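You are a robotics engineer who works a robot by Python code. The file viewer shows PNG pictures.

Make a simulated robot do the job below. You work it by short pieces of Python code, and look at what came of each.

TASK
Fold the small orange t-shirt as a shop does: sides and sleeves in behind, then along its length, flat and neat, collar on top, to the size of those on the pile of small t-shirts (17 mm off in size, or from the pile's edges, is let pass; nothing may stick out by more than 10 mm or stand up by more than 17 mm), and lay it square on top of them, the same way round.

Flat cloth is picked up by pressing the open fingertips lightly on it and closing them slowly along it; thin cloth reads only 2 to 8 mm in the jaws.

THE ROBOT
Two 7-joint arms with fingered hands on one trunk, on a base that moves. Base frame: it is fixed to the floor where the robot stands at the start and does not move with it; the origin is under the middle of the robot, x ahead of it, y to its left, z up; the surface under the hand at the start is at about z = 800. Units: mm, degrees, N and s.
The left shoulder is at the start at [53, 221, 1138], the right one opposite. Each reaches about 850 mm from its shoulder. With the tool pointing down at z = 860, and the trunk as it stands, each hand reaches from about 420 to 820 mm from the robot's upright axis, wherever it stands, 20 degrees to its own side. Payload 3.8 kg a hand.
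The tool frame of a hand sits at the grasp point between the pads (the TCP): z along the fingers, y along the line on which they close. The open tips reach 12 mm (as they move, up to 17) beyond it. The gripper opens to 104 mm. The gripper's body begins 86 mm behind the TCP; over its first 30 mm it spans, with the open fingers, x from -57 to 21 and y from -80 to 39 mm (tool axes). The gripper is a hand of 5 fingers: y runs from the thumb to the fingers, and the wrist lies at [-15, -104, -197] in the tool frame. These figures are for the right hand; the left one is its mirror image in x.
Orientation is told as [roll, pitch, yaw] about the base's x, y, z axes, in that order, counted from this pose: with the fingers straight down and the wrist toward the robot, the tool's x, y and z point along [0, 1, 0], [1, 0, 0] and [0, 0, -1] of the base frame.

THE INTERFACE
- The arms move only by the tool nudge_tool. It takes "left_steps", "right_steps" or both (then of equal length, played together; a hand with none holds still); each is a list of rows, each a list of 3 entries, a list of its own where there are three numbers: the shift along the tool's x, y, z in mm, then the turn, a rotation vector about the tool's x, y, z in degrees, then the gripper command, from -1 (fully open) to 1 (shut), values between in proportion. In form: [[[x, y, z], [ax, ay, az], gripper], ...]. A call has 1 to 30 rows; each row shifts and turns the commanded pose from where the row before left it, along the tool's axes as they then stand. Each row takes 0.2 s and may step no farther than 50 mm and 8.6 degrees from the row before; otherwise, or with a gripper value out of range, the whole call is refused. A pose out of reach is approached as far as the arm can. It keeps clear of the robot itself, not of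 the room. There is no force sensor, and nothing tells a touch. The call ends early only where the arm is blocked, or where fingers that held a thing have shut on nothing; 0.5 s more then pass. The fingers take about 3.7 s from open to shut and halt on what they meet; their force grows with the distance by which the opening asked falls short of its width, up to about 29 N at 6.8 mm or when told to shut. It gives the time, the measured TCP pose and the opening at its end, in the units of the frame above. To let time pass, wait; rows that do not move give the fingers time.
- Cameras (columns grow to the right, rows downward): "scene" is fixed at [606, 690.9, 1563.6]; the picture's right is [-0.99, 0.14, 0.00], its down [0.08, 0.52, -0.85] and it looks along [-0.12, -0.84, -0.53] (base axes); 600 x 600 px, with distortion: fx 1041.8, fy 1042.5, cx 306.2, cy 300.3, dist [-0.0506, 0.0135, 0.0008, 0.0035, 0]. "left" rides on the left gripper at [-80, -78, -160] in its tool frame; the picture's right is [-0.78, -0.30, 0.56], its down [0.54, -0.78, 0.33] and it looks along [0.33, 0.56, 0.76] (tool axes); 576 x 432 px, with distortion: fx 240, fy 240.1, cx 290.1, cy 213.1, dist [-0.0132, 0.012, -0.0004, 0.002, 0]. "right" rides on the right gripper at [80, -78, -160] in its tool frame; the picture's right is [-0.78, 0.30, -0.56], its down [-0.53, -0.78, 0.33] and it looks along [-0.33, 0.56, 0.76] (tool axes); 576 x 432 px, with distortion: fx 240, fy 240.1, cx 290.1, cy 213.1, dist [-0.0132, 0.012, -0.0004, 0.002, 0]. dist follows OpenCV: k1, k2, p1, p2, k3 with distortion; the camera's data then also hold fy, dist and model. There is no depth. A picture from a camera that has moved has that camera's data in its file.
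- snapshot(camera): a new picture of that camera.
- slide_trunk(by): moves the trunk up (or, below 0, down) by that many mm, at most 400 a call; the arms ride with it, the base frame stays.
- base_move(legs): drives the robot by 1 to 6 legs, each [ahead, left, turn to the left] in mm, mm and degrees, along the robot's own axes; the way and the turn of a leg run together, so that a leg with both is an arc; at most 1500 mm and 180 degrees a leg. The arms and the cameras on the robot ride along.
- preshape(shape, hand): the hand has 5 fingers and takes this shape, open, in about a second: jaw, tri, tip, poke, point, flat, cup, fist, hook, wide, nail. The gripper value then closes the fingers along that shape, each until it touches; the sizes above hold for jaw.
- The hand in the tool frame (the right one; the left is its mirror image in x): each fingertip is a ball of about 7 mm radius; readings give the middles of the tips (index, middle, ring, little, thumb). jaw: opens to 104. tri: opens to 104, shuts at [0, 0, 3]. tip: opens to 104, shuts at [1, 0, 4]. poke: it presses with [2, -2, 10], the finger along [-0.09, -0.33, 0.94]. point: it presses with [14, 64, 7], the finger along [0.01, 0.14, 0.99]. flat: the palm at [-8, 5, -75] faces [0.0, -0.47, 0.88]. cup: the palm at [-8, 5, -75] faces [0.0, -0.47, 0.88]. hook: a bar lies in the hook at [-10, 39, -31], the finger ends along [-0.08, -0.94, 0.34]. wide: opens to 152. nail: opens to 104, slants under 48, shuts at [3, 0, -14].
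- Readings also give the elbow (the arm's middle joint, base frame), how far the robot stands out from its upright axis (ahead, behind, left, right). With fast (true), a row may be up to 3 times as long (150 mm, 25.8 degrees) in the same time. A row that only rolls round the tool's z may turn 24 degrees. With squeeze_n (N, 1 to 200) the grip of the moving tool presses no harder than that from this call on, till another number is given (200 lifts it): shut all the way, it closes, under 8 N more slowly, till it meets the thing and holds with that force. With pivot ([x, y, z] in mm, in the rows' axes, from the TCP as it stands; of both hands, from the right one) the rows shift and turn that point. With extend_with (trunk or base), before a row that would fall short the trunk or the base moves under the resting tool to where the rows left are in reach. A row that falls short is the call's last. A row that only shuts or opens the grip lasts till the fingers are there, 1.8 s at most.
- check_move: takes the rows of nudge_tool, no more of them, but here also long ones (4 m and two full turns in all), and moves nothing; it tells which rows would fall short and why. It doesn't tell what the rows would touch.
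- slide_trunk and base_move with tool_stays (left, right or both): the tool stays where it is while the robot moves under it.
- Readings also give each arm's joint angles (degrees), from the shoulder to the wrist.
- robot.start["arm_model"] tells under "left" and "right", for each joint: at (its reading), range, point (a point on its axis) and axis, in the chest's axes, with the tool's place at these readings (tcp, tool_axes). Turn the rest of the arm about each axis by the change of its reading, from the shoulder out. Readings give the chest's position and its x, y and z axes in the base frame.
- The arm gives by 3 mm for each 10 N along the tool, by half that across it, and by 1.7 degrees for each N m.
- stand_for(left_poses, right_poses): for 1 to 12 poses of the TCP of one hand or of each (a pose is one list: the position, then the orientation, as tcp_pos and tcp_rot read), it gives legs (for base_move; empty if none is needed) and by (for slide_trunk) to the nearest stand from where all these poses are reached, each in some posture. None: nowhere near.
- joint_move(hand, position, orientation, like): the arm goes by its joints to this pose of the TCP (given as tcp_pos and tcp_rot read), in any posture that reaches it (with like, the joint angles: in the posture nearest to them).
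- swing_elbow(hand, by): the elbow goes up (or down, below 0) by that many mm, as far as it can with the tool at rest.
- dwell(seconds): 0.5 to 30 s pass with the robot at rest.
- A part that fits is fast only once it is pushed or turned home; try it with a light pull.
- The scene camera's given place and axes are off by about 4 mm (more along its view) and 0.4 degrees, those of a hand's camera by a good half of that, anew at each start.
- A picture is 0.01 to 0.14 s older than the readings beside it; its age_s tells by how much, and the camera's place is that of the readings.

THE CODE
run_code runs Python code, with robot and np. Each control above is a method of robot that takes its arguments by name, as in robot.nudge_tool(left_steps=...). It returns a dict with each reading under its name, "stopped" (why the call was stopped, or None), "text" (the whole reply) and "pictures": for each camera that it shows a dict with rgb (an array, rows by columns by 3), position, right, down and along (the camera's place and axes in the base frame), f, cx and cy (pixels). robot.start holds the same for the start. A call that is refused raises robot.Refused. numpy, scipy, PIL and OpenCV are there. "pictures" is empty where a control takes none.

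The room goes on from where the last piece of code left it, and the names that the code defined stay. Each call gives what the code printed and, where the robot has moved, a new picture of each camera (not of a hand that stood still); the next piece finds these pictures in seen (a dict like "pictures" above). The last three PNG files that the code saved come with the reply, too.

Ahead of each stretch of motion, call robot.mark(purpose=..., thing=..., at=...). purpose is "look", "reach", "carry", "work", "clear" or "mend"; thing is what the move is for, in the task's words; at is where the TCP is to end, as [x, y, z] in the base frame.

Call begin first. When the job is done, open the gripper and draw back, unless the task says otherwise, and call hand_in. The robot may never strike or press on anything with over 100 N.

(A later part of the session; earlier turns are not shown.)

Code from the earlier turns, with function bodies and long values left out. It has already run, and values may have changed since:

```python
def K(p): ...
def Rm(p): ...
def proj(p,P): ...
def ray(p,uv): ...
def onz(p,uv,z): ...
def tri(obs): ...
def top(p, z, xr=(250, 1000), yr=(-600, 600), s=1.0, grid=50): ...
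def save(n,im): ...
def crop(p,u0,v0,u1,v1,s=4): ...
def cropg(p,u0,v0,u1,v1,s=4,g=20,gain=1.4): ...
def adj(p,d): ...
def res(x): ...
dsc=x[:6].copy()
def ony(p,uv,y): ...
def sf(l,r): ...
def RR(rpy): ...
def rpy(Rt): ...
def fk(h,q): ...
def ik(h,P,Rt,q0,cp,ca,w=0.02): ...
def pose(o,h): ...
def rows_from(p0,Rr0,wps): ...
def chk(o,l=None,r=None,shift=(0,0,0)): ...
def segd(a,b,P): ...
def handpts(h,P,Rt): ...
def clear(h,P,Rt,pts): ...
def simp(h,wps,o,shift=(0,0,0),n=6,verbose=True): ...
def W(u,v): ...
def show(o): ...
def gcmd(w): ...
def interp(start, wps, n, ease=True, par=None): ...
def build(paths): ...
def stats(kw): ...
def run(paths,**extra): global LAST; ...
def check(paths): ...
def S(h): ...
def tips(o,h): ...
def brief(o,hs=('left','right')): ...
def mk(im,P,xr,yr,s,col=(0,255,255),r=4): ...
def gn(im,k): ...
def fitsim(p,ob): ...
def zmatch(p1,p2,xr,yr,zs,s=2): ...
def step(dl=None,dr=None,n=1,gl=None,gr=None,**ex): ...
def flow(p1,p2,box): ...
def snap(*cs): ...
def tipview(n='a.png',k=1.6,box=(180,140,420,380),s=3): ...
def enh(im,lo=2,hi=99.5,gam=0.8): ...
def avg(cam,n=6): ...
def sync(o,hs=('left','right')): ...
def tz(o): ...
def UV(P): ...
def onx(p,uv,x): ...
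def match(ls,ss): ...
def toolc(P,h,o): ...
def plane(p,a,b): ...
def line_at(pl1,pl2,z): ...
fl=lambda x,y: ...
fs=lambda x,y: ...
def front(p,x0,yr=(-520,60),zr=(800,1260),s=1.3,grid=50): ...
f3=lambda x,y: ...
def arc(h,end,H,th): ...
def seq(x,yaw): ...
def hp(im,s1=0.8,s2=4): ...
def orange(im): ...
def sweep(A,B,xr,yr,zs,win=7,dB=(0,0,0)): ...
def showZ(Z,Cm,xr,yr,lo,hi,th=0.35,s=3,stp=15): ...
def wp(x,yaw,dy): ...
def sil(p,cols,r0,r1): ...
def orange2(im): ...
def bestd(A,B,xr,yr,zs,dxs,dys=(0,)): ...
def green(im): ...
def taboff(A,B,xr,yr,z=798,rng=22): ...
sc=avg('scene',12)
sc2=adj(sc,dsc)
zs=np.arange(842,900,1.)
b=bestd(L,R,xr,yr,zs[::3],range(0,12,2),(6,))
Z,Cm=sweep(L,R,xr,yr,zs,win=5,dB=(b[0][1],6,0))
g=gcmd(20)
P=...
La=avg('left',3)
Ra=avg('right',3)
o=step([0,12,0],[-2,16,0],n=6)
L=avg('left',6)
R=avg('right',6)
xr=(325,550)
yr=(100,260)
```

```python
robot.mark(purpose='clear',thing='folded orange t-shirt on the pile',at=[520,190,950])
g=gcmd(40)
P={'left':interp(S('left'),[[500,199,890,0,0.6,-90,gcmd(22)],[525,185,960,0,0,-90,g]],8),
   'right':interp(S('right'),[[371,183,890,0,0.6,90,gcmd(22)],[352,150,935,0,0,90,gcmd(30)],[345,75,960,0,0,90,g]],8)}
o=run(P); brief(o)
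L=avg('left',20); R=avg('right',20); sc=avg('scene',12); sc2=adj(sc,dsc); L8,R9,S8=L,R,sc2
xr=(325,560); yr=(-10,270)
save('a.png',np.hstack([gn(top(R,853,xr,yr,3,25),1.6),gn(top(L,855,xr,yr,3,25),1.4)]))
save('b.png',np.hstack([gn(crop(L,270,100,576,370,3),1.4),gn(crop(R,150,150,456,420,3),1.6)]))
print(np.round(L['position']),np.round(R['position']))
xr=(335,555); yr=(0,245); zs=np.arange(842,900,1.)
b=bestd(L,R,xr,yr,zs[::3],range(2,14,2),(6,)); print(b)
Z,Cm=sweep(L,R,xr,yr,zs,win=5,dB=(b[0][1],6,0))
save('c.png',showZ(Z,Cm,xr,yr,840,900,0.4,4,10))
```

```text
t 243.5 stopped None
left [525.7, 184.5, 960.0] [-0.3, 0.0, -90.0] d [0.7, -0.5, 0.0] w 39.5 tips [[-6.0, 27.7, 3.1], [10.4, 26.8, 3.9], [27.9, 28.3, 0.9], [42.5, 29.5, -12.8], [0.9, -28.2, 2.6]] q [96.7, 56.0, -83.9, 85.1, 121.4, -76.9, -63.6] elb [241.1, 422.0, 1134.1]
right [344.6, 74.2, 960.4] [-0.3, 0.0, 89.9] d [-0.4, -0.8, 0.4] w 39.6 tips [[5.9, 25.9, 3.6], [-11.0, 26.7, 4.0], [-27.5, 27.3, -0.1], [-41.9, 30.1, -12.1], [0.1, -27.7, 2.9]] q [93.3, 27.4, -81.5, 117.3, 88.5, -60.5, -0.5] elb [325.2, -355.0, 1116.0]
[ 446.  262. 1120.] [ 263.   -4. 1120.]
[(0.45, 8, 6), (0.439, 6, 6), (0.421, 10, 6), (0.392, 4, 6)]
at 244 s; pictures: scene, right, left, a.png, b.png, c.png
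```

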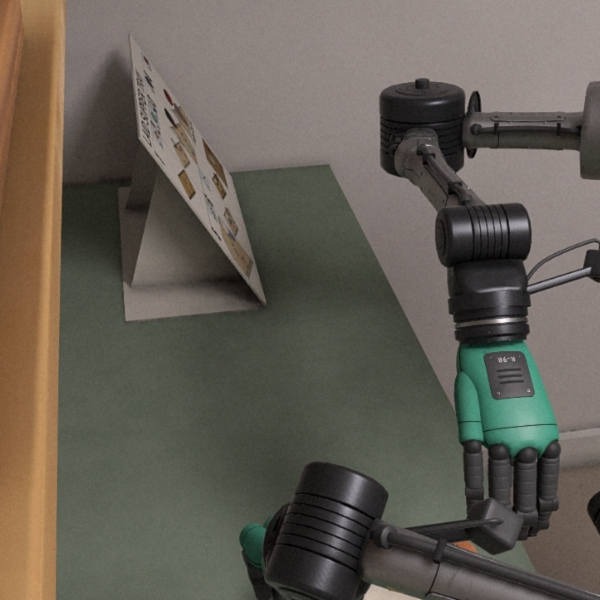

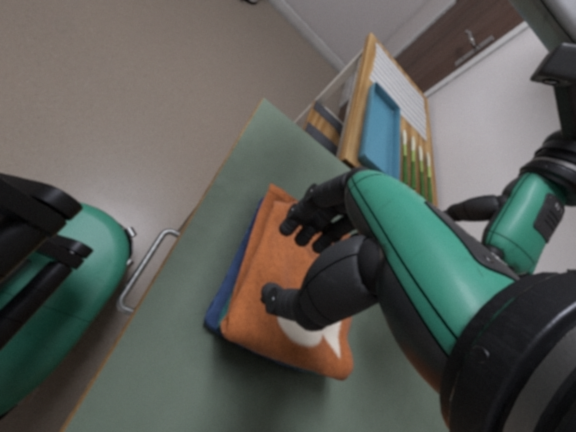

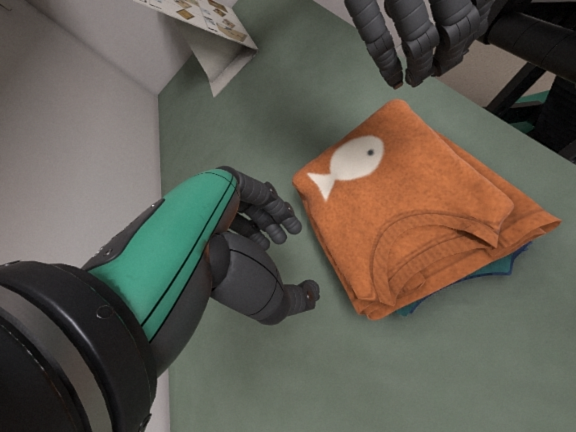

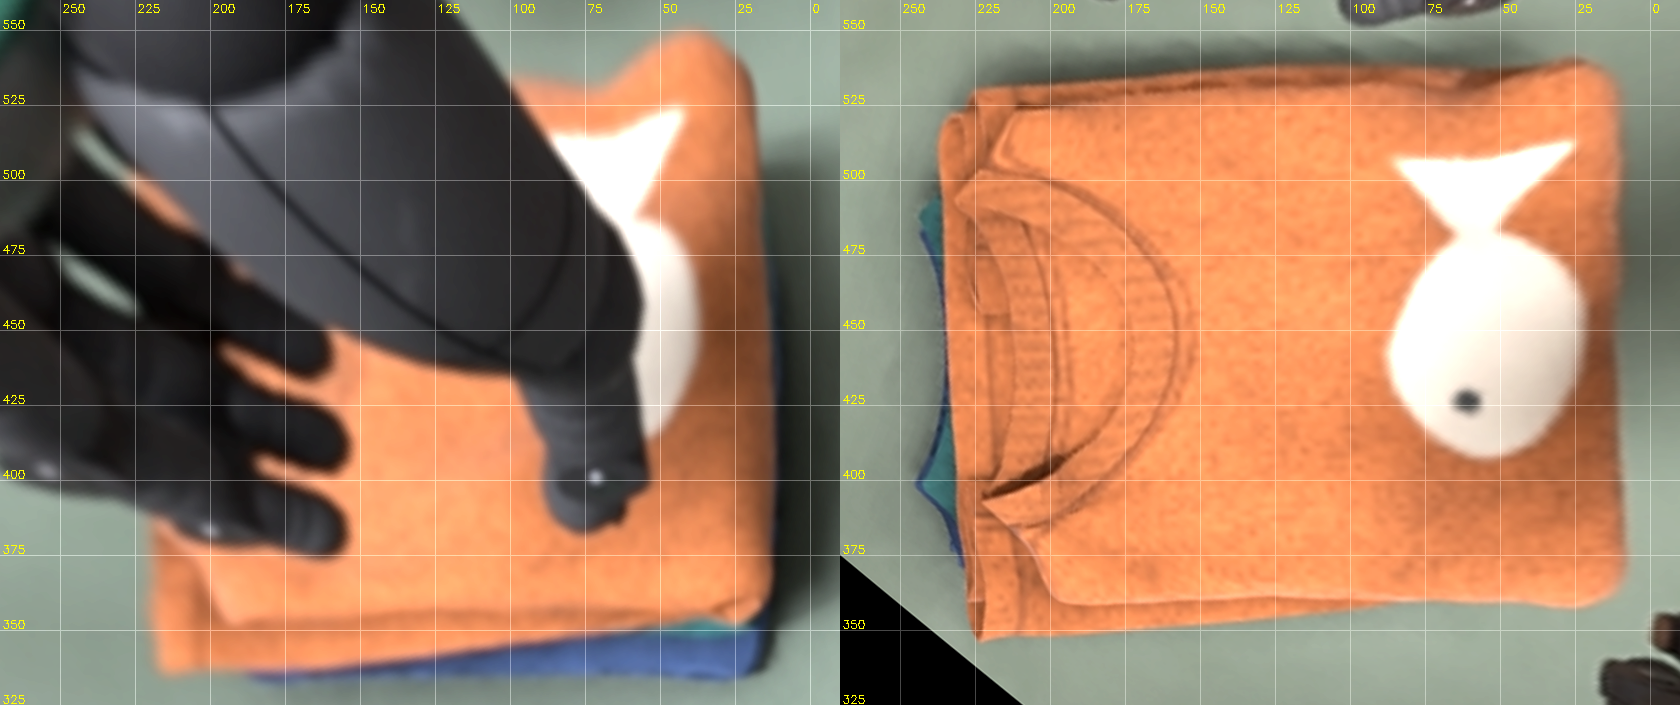

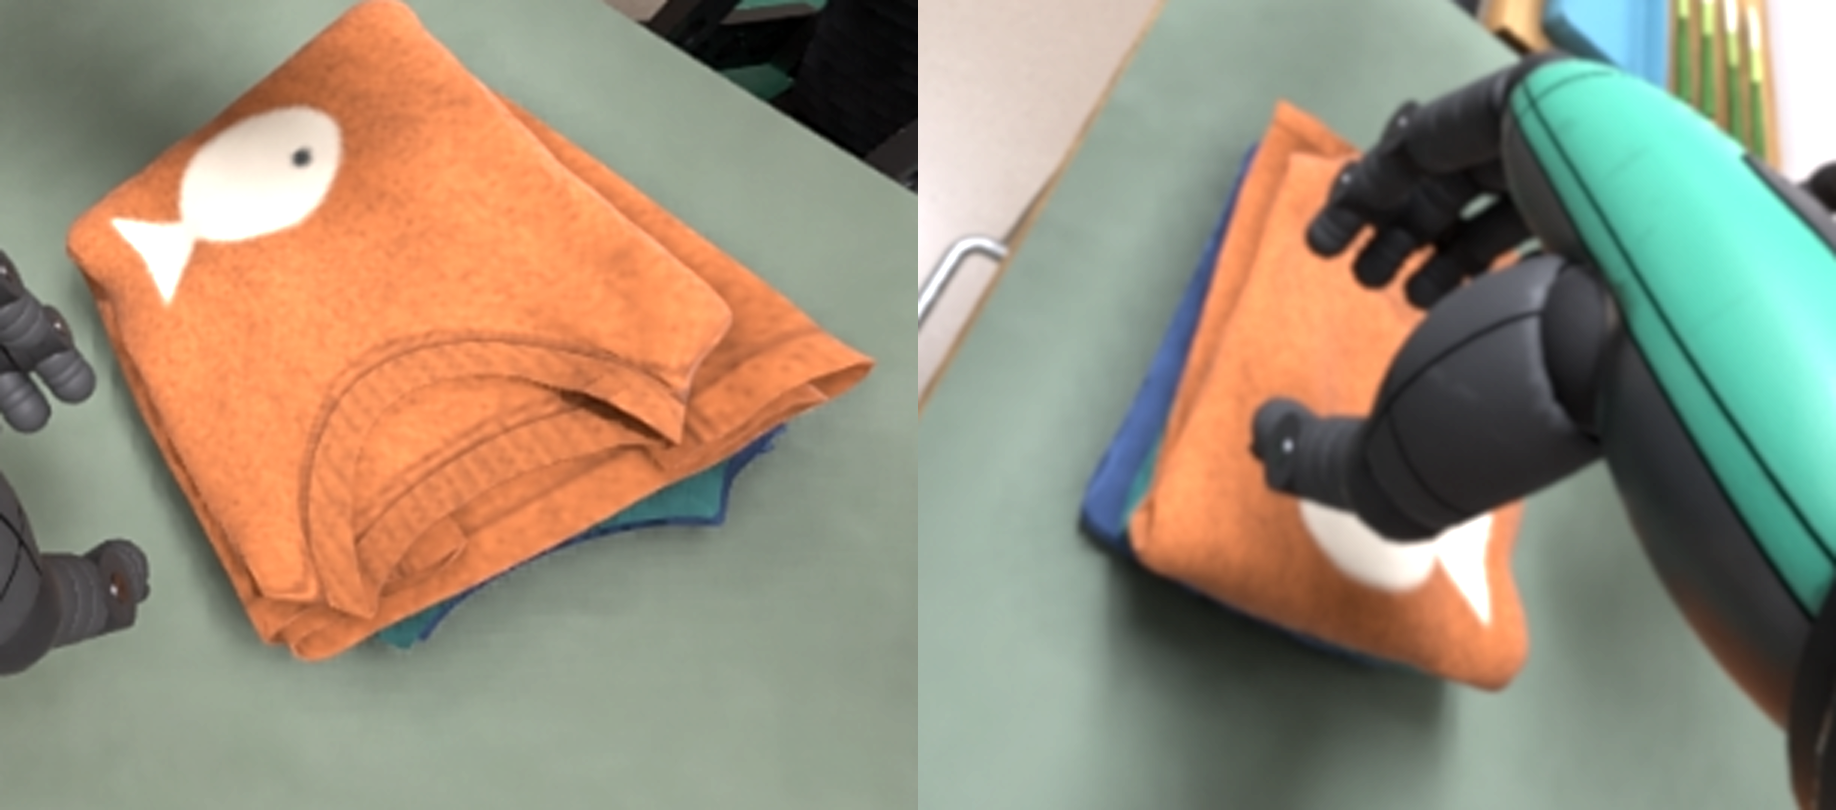

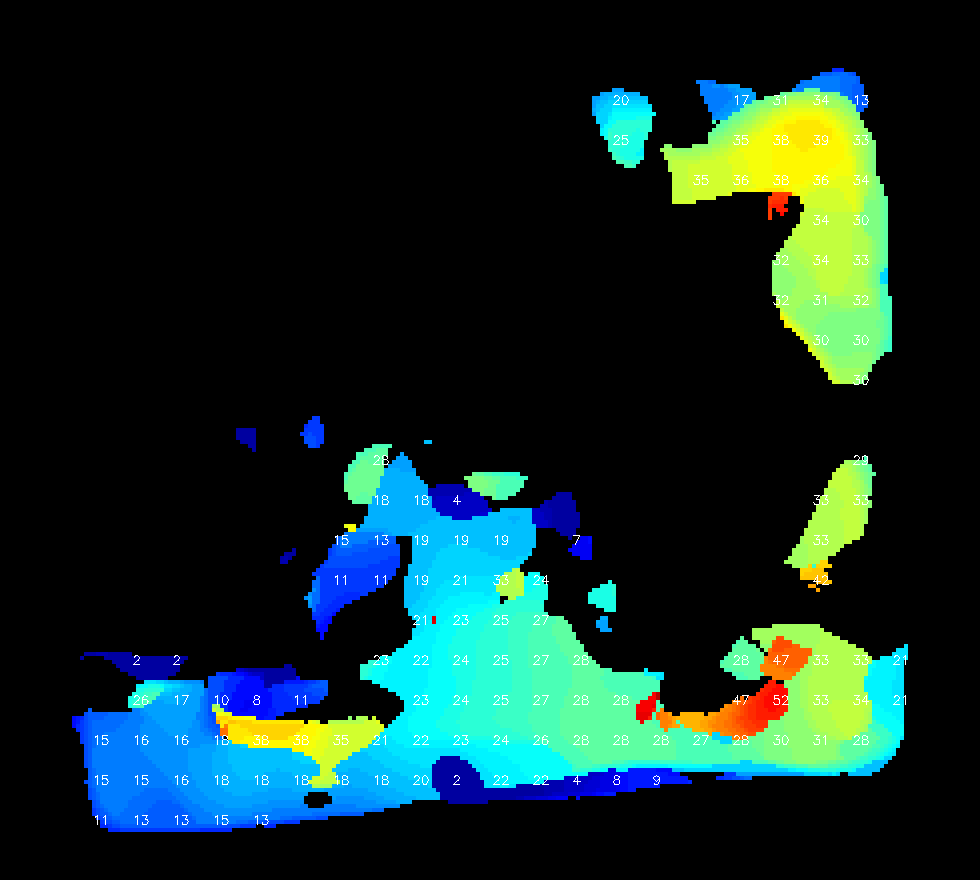

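```python
robot.mark(purpose='mend',thing='near hem corner of the folded orange t-shirt',at=[342,229,856])
g=gcmd(32)
P={'right':interp(S('right'),[[328,190,915,0,0,90,g],[323,229,875,0,0,90,g],[324,229,856,0,0,90,g]],10)}
check(P)
o=run(P); brief(o,('right',)); print(np.round(tips(o,'right'),1))
o=step(None,[18,0,0],n=5); brief(o,('right',))
L=avg('left',4); R=avg('right',4)
save('a.png',np.hstack([gn(crop(L,400,140,576,300,5),1.4),gn(crop(R,180,220,356,380,5),1.6)]))
```

```text
{'right_steps': (10, np.float64(25.6), np.float64(0.0))}
every row is in reach
t 246.1 stopped None
right [322.5, 229.2, 855.7] [-0.2, -0.1, 90.0] d [-1.5, 0.2, -0.3] w 32.5 tips [[5.8, 23.2, 4.6], [-10.5, 22.4, 3.6], [-27.4, 24.7, 0.4], [-42.3, 26.3, -12.1], [0.2, -23.8, 3.0]] q [86.3, -2.5, -93.6, 91.9, 73.4, -50.4, 6.5] elb [336.0, -204.1, 1075.1]
[[316.7 252.4 851.1]
 [333.  251.6 852.2]
 [349.9 253.9 855.4]
 [364.8 255.5 868. ]
 [322.3 205.4 852.7]]
t 247.5 stopped None
right [341.1, 229.4, 856.0] [-0.1, -0.1, 90.0] d [-0.9, 0.4, 0.0] w 32.5 tips [[5.8, 23.2, 4.6], [-10.5, 22.4, 3.6], [-27.4, 24.7, 0.4], [-42.3, 26.3, -12.1], [0.2, -23.8, 3.0]] q [85.9, -2.6, -92.7, 88.6, 75.8, -50.6, 2.2] elb [335.9, -204.0, 1073.0]
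at 247 s; pictures: scene, right, a.png
```

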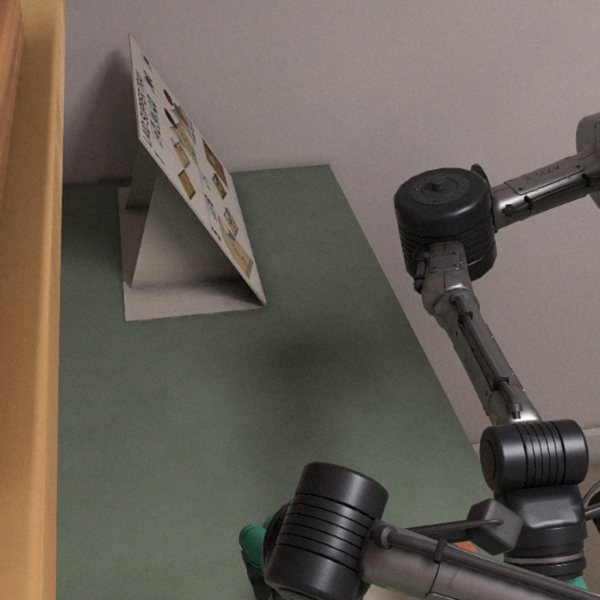

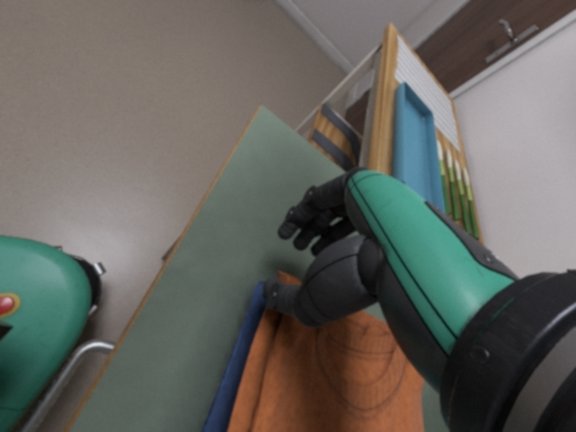

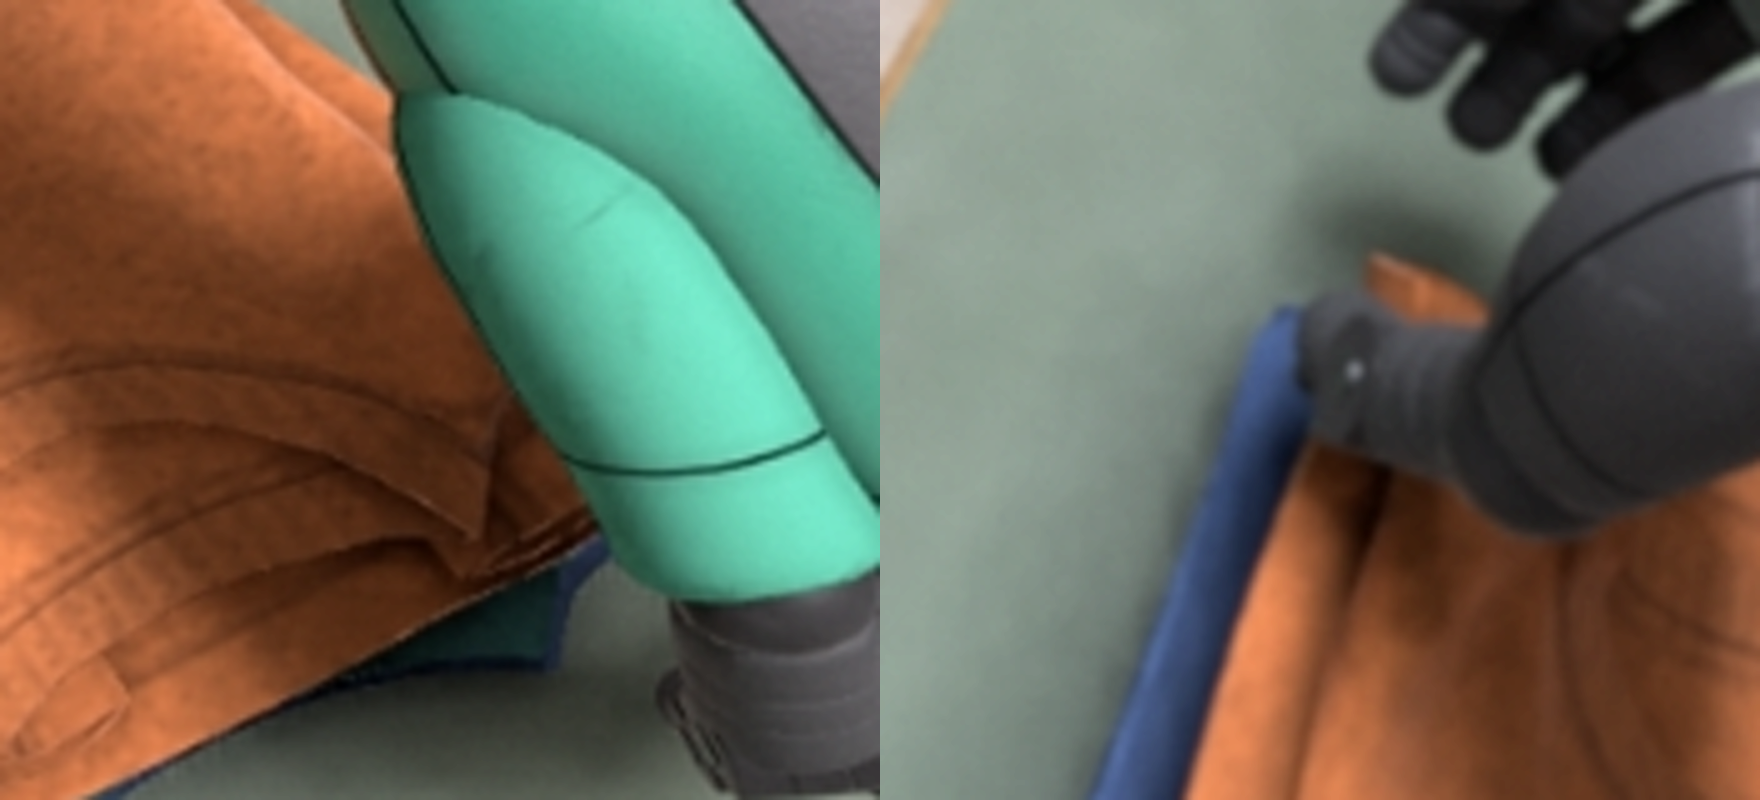

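```python
xr=(320,560); yr=(60,260)
save('a.png',np.hstack([gn(top(R9,853,xr,yr,2.4,25),1.6),gn(top(R,853,xr,yr,2.4,25),1.6),gn(top(L8,855,xr,yr,2.4,25),1.4),gn(top(L,855,xr,yr,2.4,25),1.4)]))
```

```text
at 247 s; pictures: a.png
```

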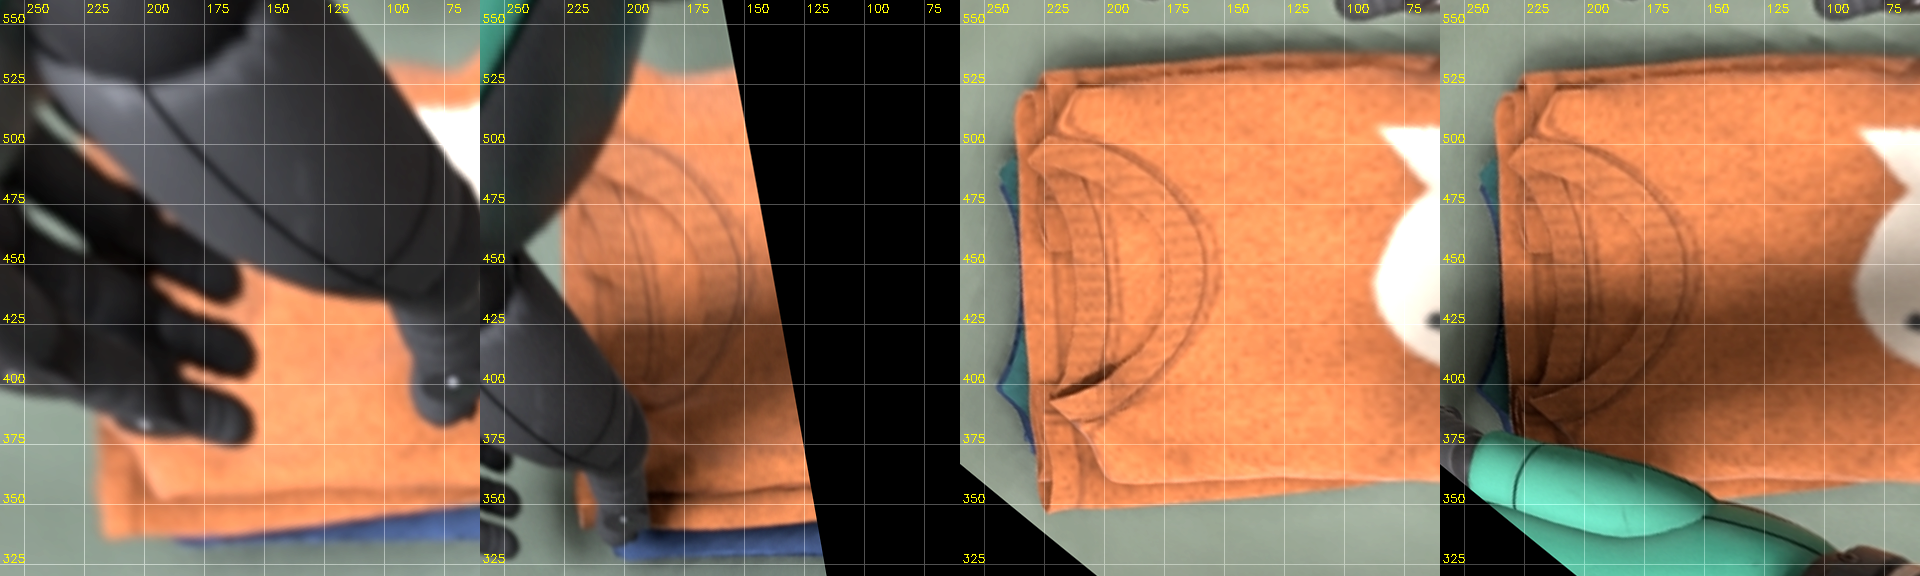

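```python
g=gcmd(70)
P={'right':interp(S('right'),[[324,229,856,0,0,90,gcmd(40)],[322,214,851,0,0,90,g]],7,par=[0,0.45,1])}
o=run(P); print(np.round(tips(o,'right'),1))
o=step(None,[23,0,0],n=6); brief(o,('right',))
L=avg('left',4); R=avg('right',4)
xr=(320,560); yr=(60,260)
save('a.png',np.hstack([gn(top(R,853,xr,yr,3,25),1.6),gn(top(L,855,xr,yr,3,25),1.4)]))
```

```text
[[313.7 256.7 846.6]
 [331.2 255.2 848. ]
 [348.2 256.2 850.3]
 [364.  258.4 864.3]
 [321.5 172.1 847.9]]
t 250.9 stopped None
right [343.8, 214.2, 850.8] [-0.1, -0.1, 90.0] d [-1.2, 0.2, -0.2] w 69.6 tips [[6.7, 42.4, 4.1], [-11.0, 41.6, 4.8], [-27.8, 41.9, 0.5], [-43.6, 44.1, -13.4], [-0.1, -42.9, 2.7]] q [84.0, 0.4, -91.7, 91.1, 74.4, -51.4, 1.4] elb [336.2, -218.9, 1064.0]
at 251 s; pictures: scene, right, a.png
```

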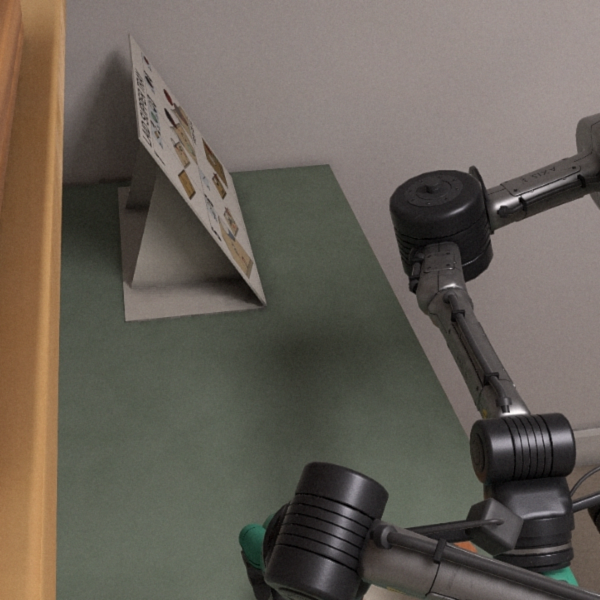

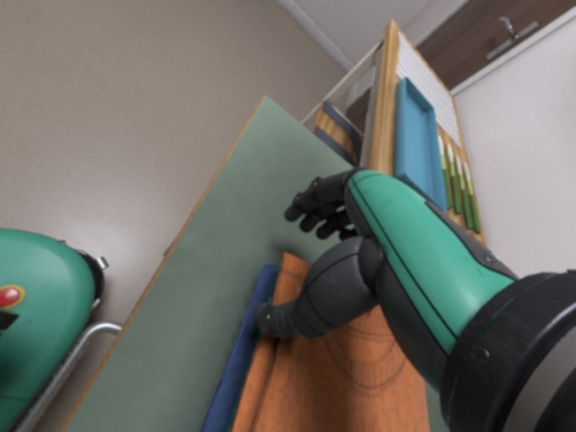

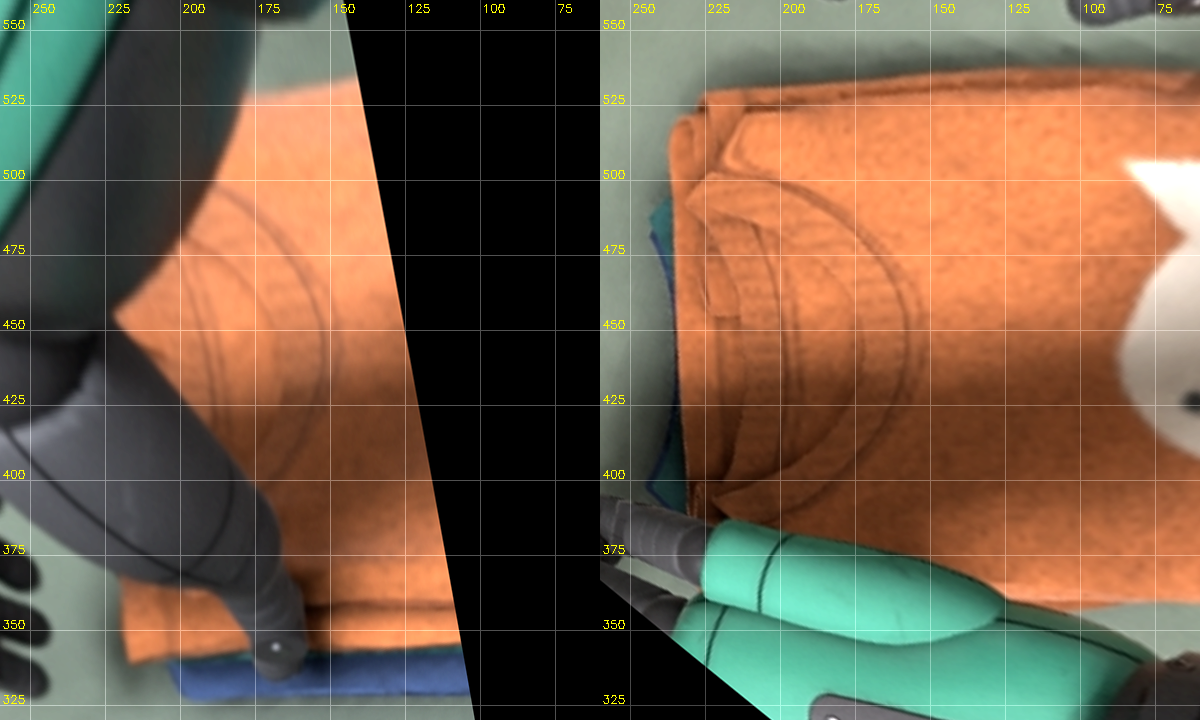

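```python
g=gcmd(70)
P={'right':interp(S('right'),[[330,216,851,0,0,90,g],[326,240,850.5,0,0,90,g],[334,249,850.5,0,0,90,g],[350,249,850.5,0,0,90,g]],11)}
o=run(P); brief(o,('right',)); print(np.round(tips(o,'right'),1))
Rp=avg('right',3)
robot.mark(purpose='clear',thing='folded orange t-shirt on the pile',at=[340,40,960])
P={'right':interp(S('right'),[[334,249,853,0,0,90,g],[324,235,890,0,0,90,g],[330,150,945,0,0,90,gcmd(55)],[340,30,960,0,0,90,gcmd(45)]],13)}
o=run(P); brief(o,('right',))
L=avg('left',12); R=avg('right',12); L9,R10=L,R
xr=(320,560); yr=(-10,260)
save('a.png',np.hstack([gn(top(R,853,xr,yr,3,25),1.6),gn(top(L,855,xr,yr,3,25),1.4)]))
save('b.png',np.hstack([gn(crop(L,400,140,576,300,5),1.4),gn(crop(Rp,180,220,356,380,5),1.6)]))
```

```text
t 253.4 stopped None
right [348.9, 249.0, 850.2] [-0.1, 0.0, 90.0] d [-1.1, 0.0, -0.3] w 69.8 tips [[6.7, 42.4, 4.1], [-11.0, 41.6, 4.8], [-27.8, 41.9, 0.5], [-43.6, 44.1, -13.4], [0.3, -43.8, 3.6]] q [83.0, -6.7, -90.6, 82.0, 75.2, -52.1, -1.4] elb [328.9, -183.1, 1061.1]
[[342.2 291.4 846.1]
 [359.9 290.6 845.4]
 [376.7 290.9 849.7]
 [392.5 293.1 863.7]
 [348.6 205.2 846.6]]
t 256.6 stopped None
right [338.9, 30.0, 960.0] [0.0, -0.1, 90.0] d [-1.1, -0.0, 0.0] w 45.0 tips [[6.3, 30.0, 3.7], [-11.2, 28.9, 4.0], [-27.5, 30.0, 0.6], [-42.3, 32.3, -12.1], [-0.4, -30.6, 2.8]] q [89.2, 36.2, -77.6, 123.6, 89.9, -62.8, -4.1] elb [303.1, -396.1, 1103.0]
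at 257 s; pictures: scene, right, a.png, b.png
```

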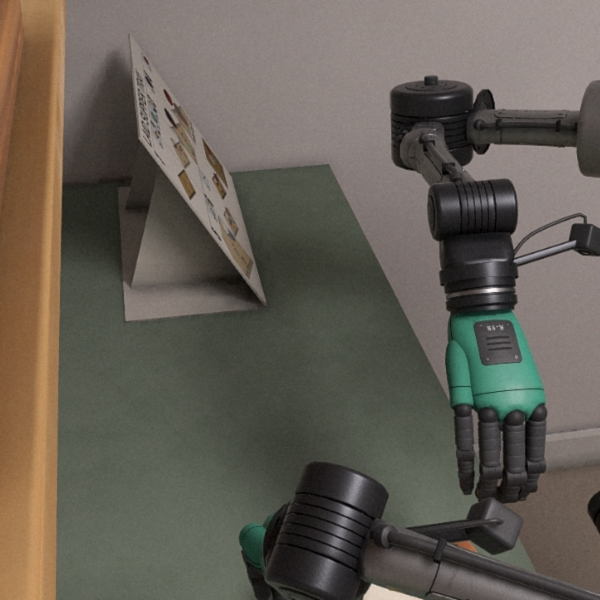

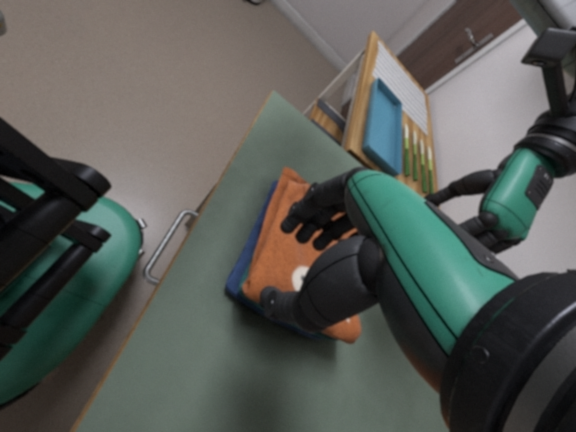

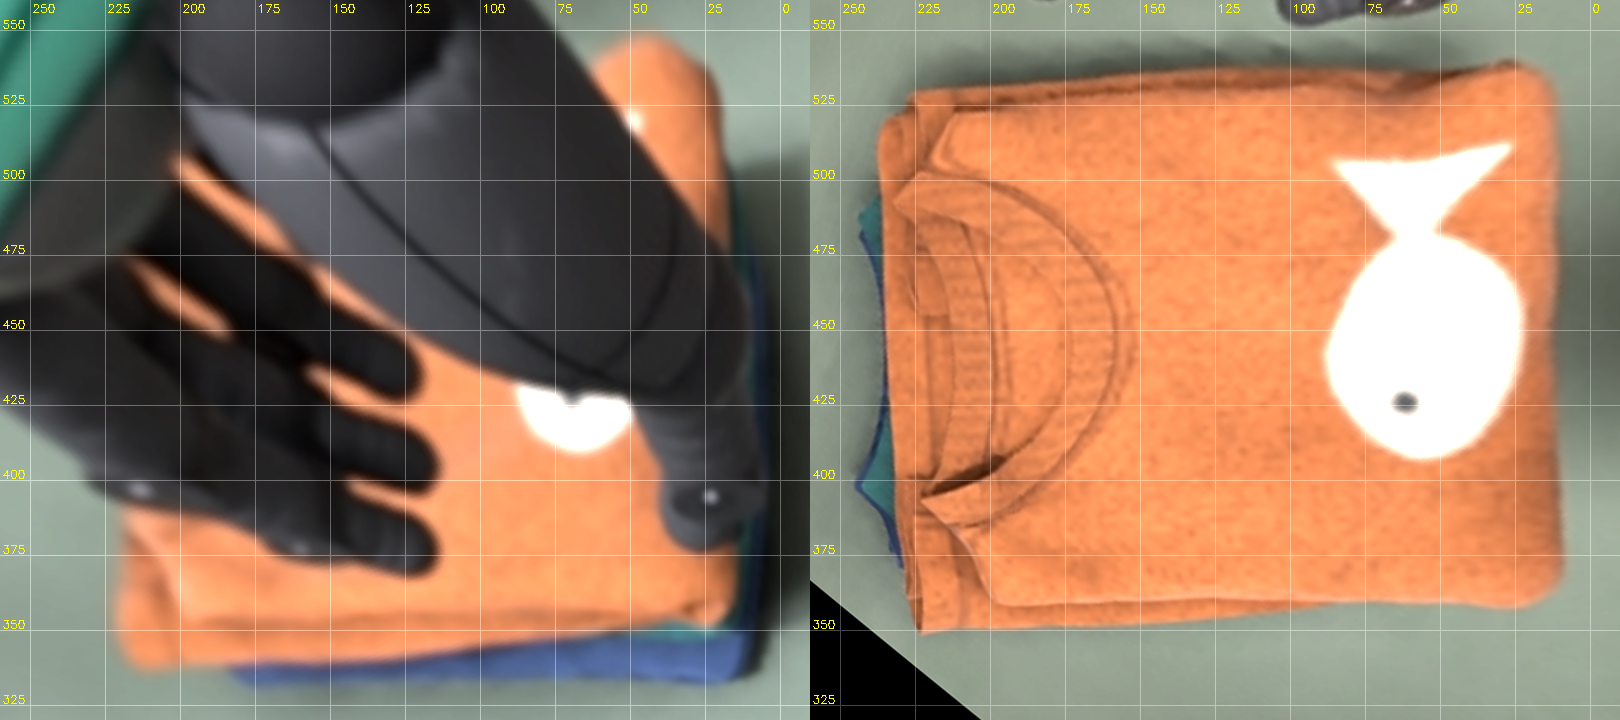

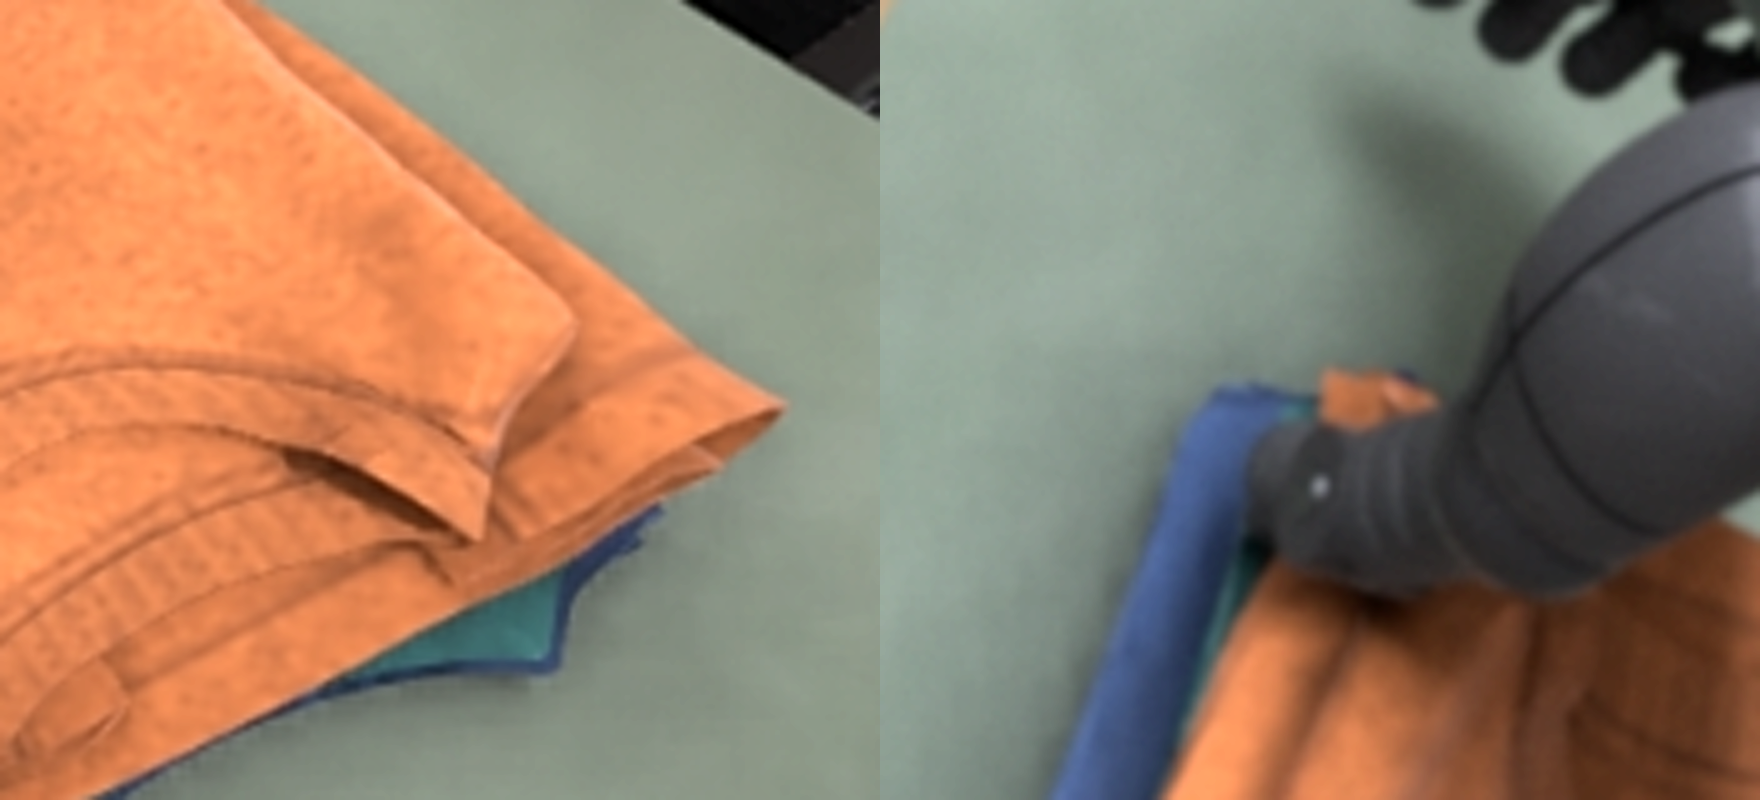

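```python
robot.mark(purpose='mend',thing='far fold corner of the orange t-shirt',at=[512,50,860])
g=gcmd(16)
P={'left':interp(S('left'),[[514,66,925,0,0.8,-90,g],[512,50,892,0,0.8,-90,g],[512,50,861,0,0.8,-90,g]],12)}
check(P)
o=run(P); brief(o,('left',))
o=step([0,0,-3],None,n=2); brief(o,('left',)); tz(o)
Q=snap('left','scene')
o=step([0,6,1],None,n=4); brief(o,('left',))
P={'left':interp(S('left'),[[512,57,890,0,0.8,-90,g],[516,120,935,0,0.8,-90,g],[518,170,940,0,0.8,-90,g]],10)}
o=run(P); brief(o,('left',))
L=avg('left',16); R=avg('right',12); L10,R11=L,R
xr=(320,560); yr=(-10,260)
save('a.png',np.hstack([gn(top(R,853,xr,yr,3,25),1.6),gn(top(L,855,xr,yr,3,25),1.4)]))
save('b.png',np.hstack([gn(crop(Q['left'],200,160,400,320,4),1.4),gn(crop(R10,290,280,390,360,8),1.6)[:,:500],gn(crop(R,290,280,390,360,8),1.6)]))
```

```text
{'left_steps': (12, np.float64(19.7), np.float64(0.1))}
every row is in reach
t 259.4 stopped None
left [512.8, 49.6, 862.2] [-0.1, 0.6, -90.1] d [0.8, -0.4, 1.2] w 18.0 tips [[-5.1, 13.3, 3.1], [10.8, 12.9, 3.1], [27.5, 10.9, 1.5], [42.1, 12.4, -11.9], [-1.0, -9.1, 1.3]] q [89.4, 42.5, -89.8, 89.4, 111.4, -58.8, -52.2] elb [285.8, 371.0, 1098.8]
t 260.3 stopped None
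left [513.3, 49.4, 859.8] [0.0, 0.5, -90.0] d [1.3, -0.6, 1.8] w 12.9 tips [[-5.7, 11.9, 3.1], [10.8, 12.2, 3.1], [28.2, 8.5, 0.4], [41.6, 10.1, -12.5], [0.0, -10.5, 2.0]] q [89.1, 42.5, -89.8, 89.3, 111.3, -58.5, -52.4] elb [286.1, 371.1, 1098.0]
left tip centres z [856.6 856.6 859.3 872.2 857.9]
right tip centres z [956.4 956.  959.4 972.1 957.1]
t 261.6 stopped None
left [512.7, 54.7, 859.9] [-0.1, 0.6, -90.1] d [0.7, -1.3, 0.9] w 10.7 tips [[-5.6, 13.0, 3.9], [10.5, 12.1, 3.5], [28.0, 8.1, 1.1], [41.5, 9.6, -11.8], [-0.4, -11.1, 3.1]] q [89.0, 43.2, -89.6, 89.5, 111.4, -58.9, -53.0] elb [282.9, 374.0, 1097.9]
t 264.1 stopped None
left [518.3, 170.2, 939.9] [0.0, 0.9, -90.1] d [0.3, 0.2, -0.1] w 17.0 tips [[-5.1, 15.7, 3.7], [10.9, 14.2, 3.9], [28.8, 15.8, 0.9], [41.8, 18.6, -12.8], [-0.8, -15.4, 2.5]] q [95.1, 56.1, -84.8, 88.6, 119.2, -73.4, -61.8] elb [240.0, 422.0, 1128.1]
at 264 s; pictures: scene, left, a.png
```

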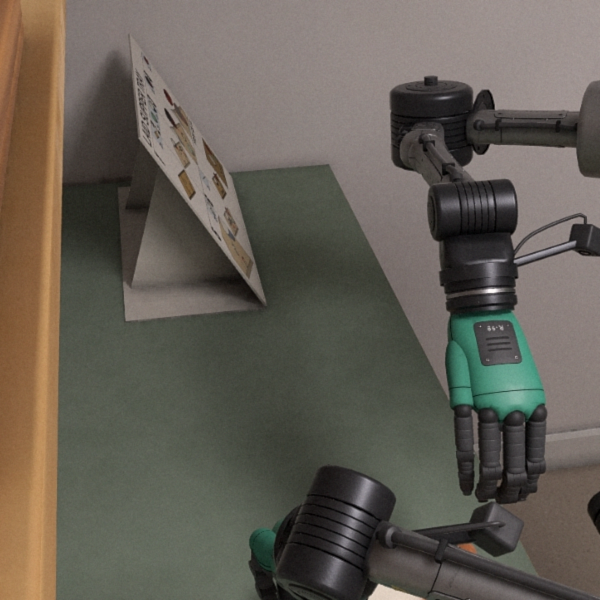

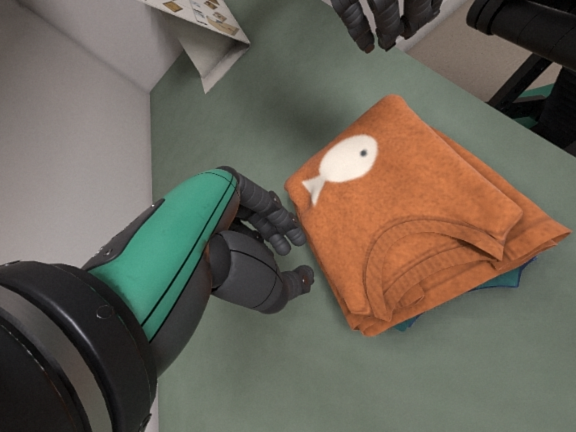

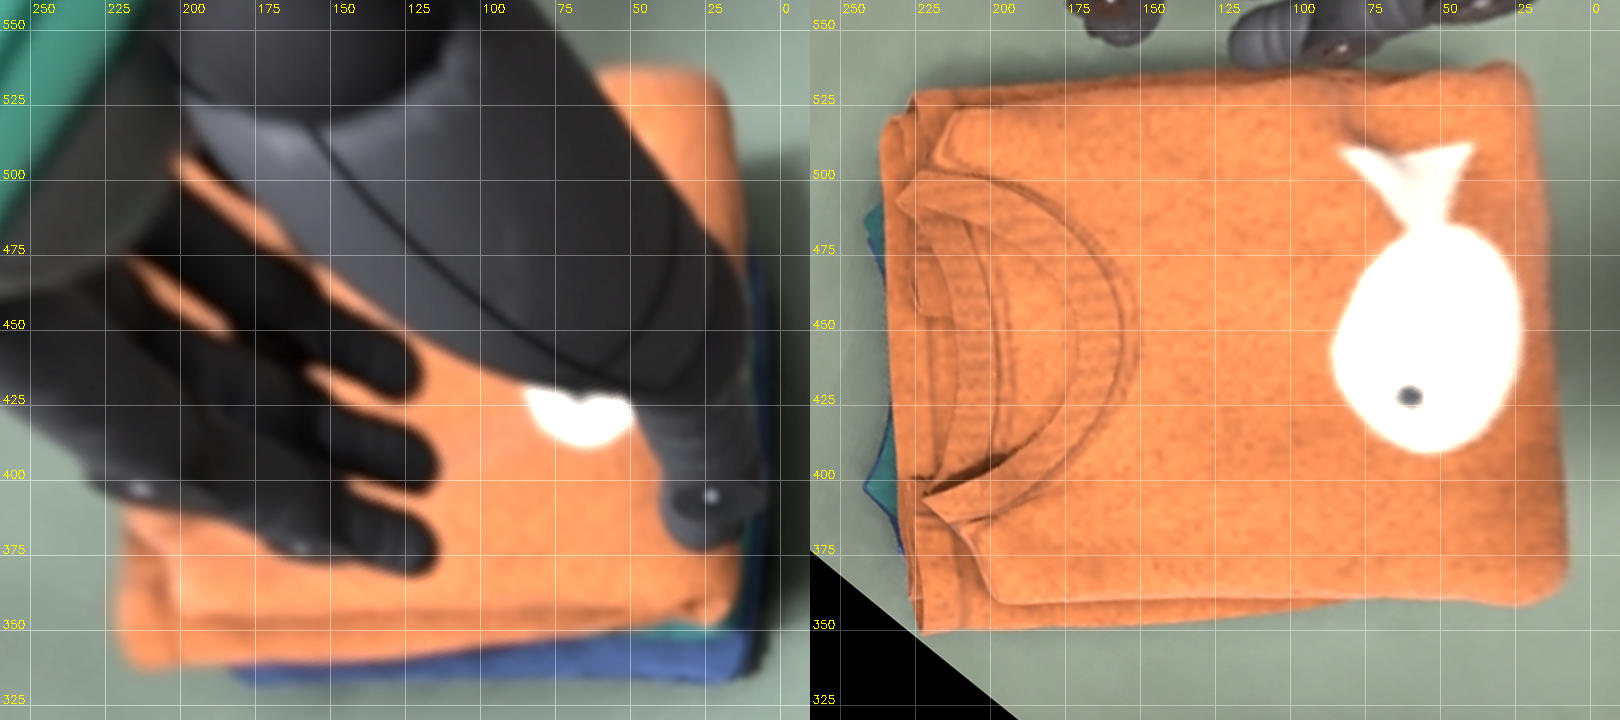

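```python
robot.mark(purpose='clear',thing='folded orange t-shirt on the pile',at=[595,165,950])
P={'left':interp(S('left'),[[595,165,950,0,0.8,-90,gcmd(40)]],6)}
check(P)
o=run(P); brief(o,('left',))
L=avg('left',20); L11=L
xr=(335,555); yr=(0,250); zs=np.arange(835,895,1.)
b=bestd(L10,L11,xr,yr,zs[::3],(0,),range(-2,3,1)); print(b)
Z,Cm=sweep(L10,L11,xr,yr,zs,win=5,dB=(0,b[0][2],0))
save('a.png',np.hstack([showZ(Z,Cm,xr,yr,840,890,0.45,4,10),gn(top(L11,860,xr,yr,4,25),1.3)]))
ok=Cm>0.55; print(np.percentile(Z[ok],[5,25,50,75,95,99]))
save('b.png',gn(crop(L11,300,70,576,330,4),1.35))
```

```text
{'left_steps': (6, np.float64(15.9), np.float64(0.0))}
every row is in reach
t 265.6 stopped None
left [595.4, 164.4, 949.7] [-0.2, 0.9, -90.0] d [0.4, -0.6, -0.3] w 40.5 tips [[-5.8, 27.9, 3.5], [11.2, 27.6, 3.8], [27.5, 27.5, 0.5], [41.9, 29.8, -12.4], [-0.2, -28.4, 3.2]] q [96.4, 40.0, -84.1, 62.1, 120.1, -80.0, -70.1] elb [296.0, 360.9, 1132.8]
[(0.781, 0, 0), (0.759, 0, -1), (0.672, 0, 1), (0.64, 0, -2)]
[847. 858. 862. 867. 874. 884.]
at 266 s; pictures: scene, left, a.png, b.png
```

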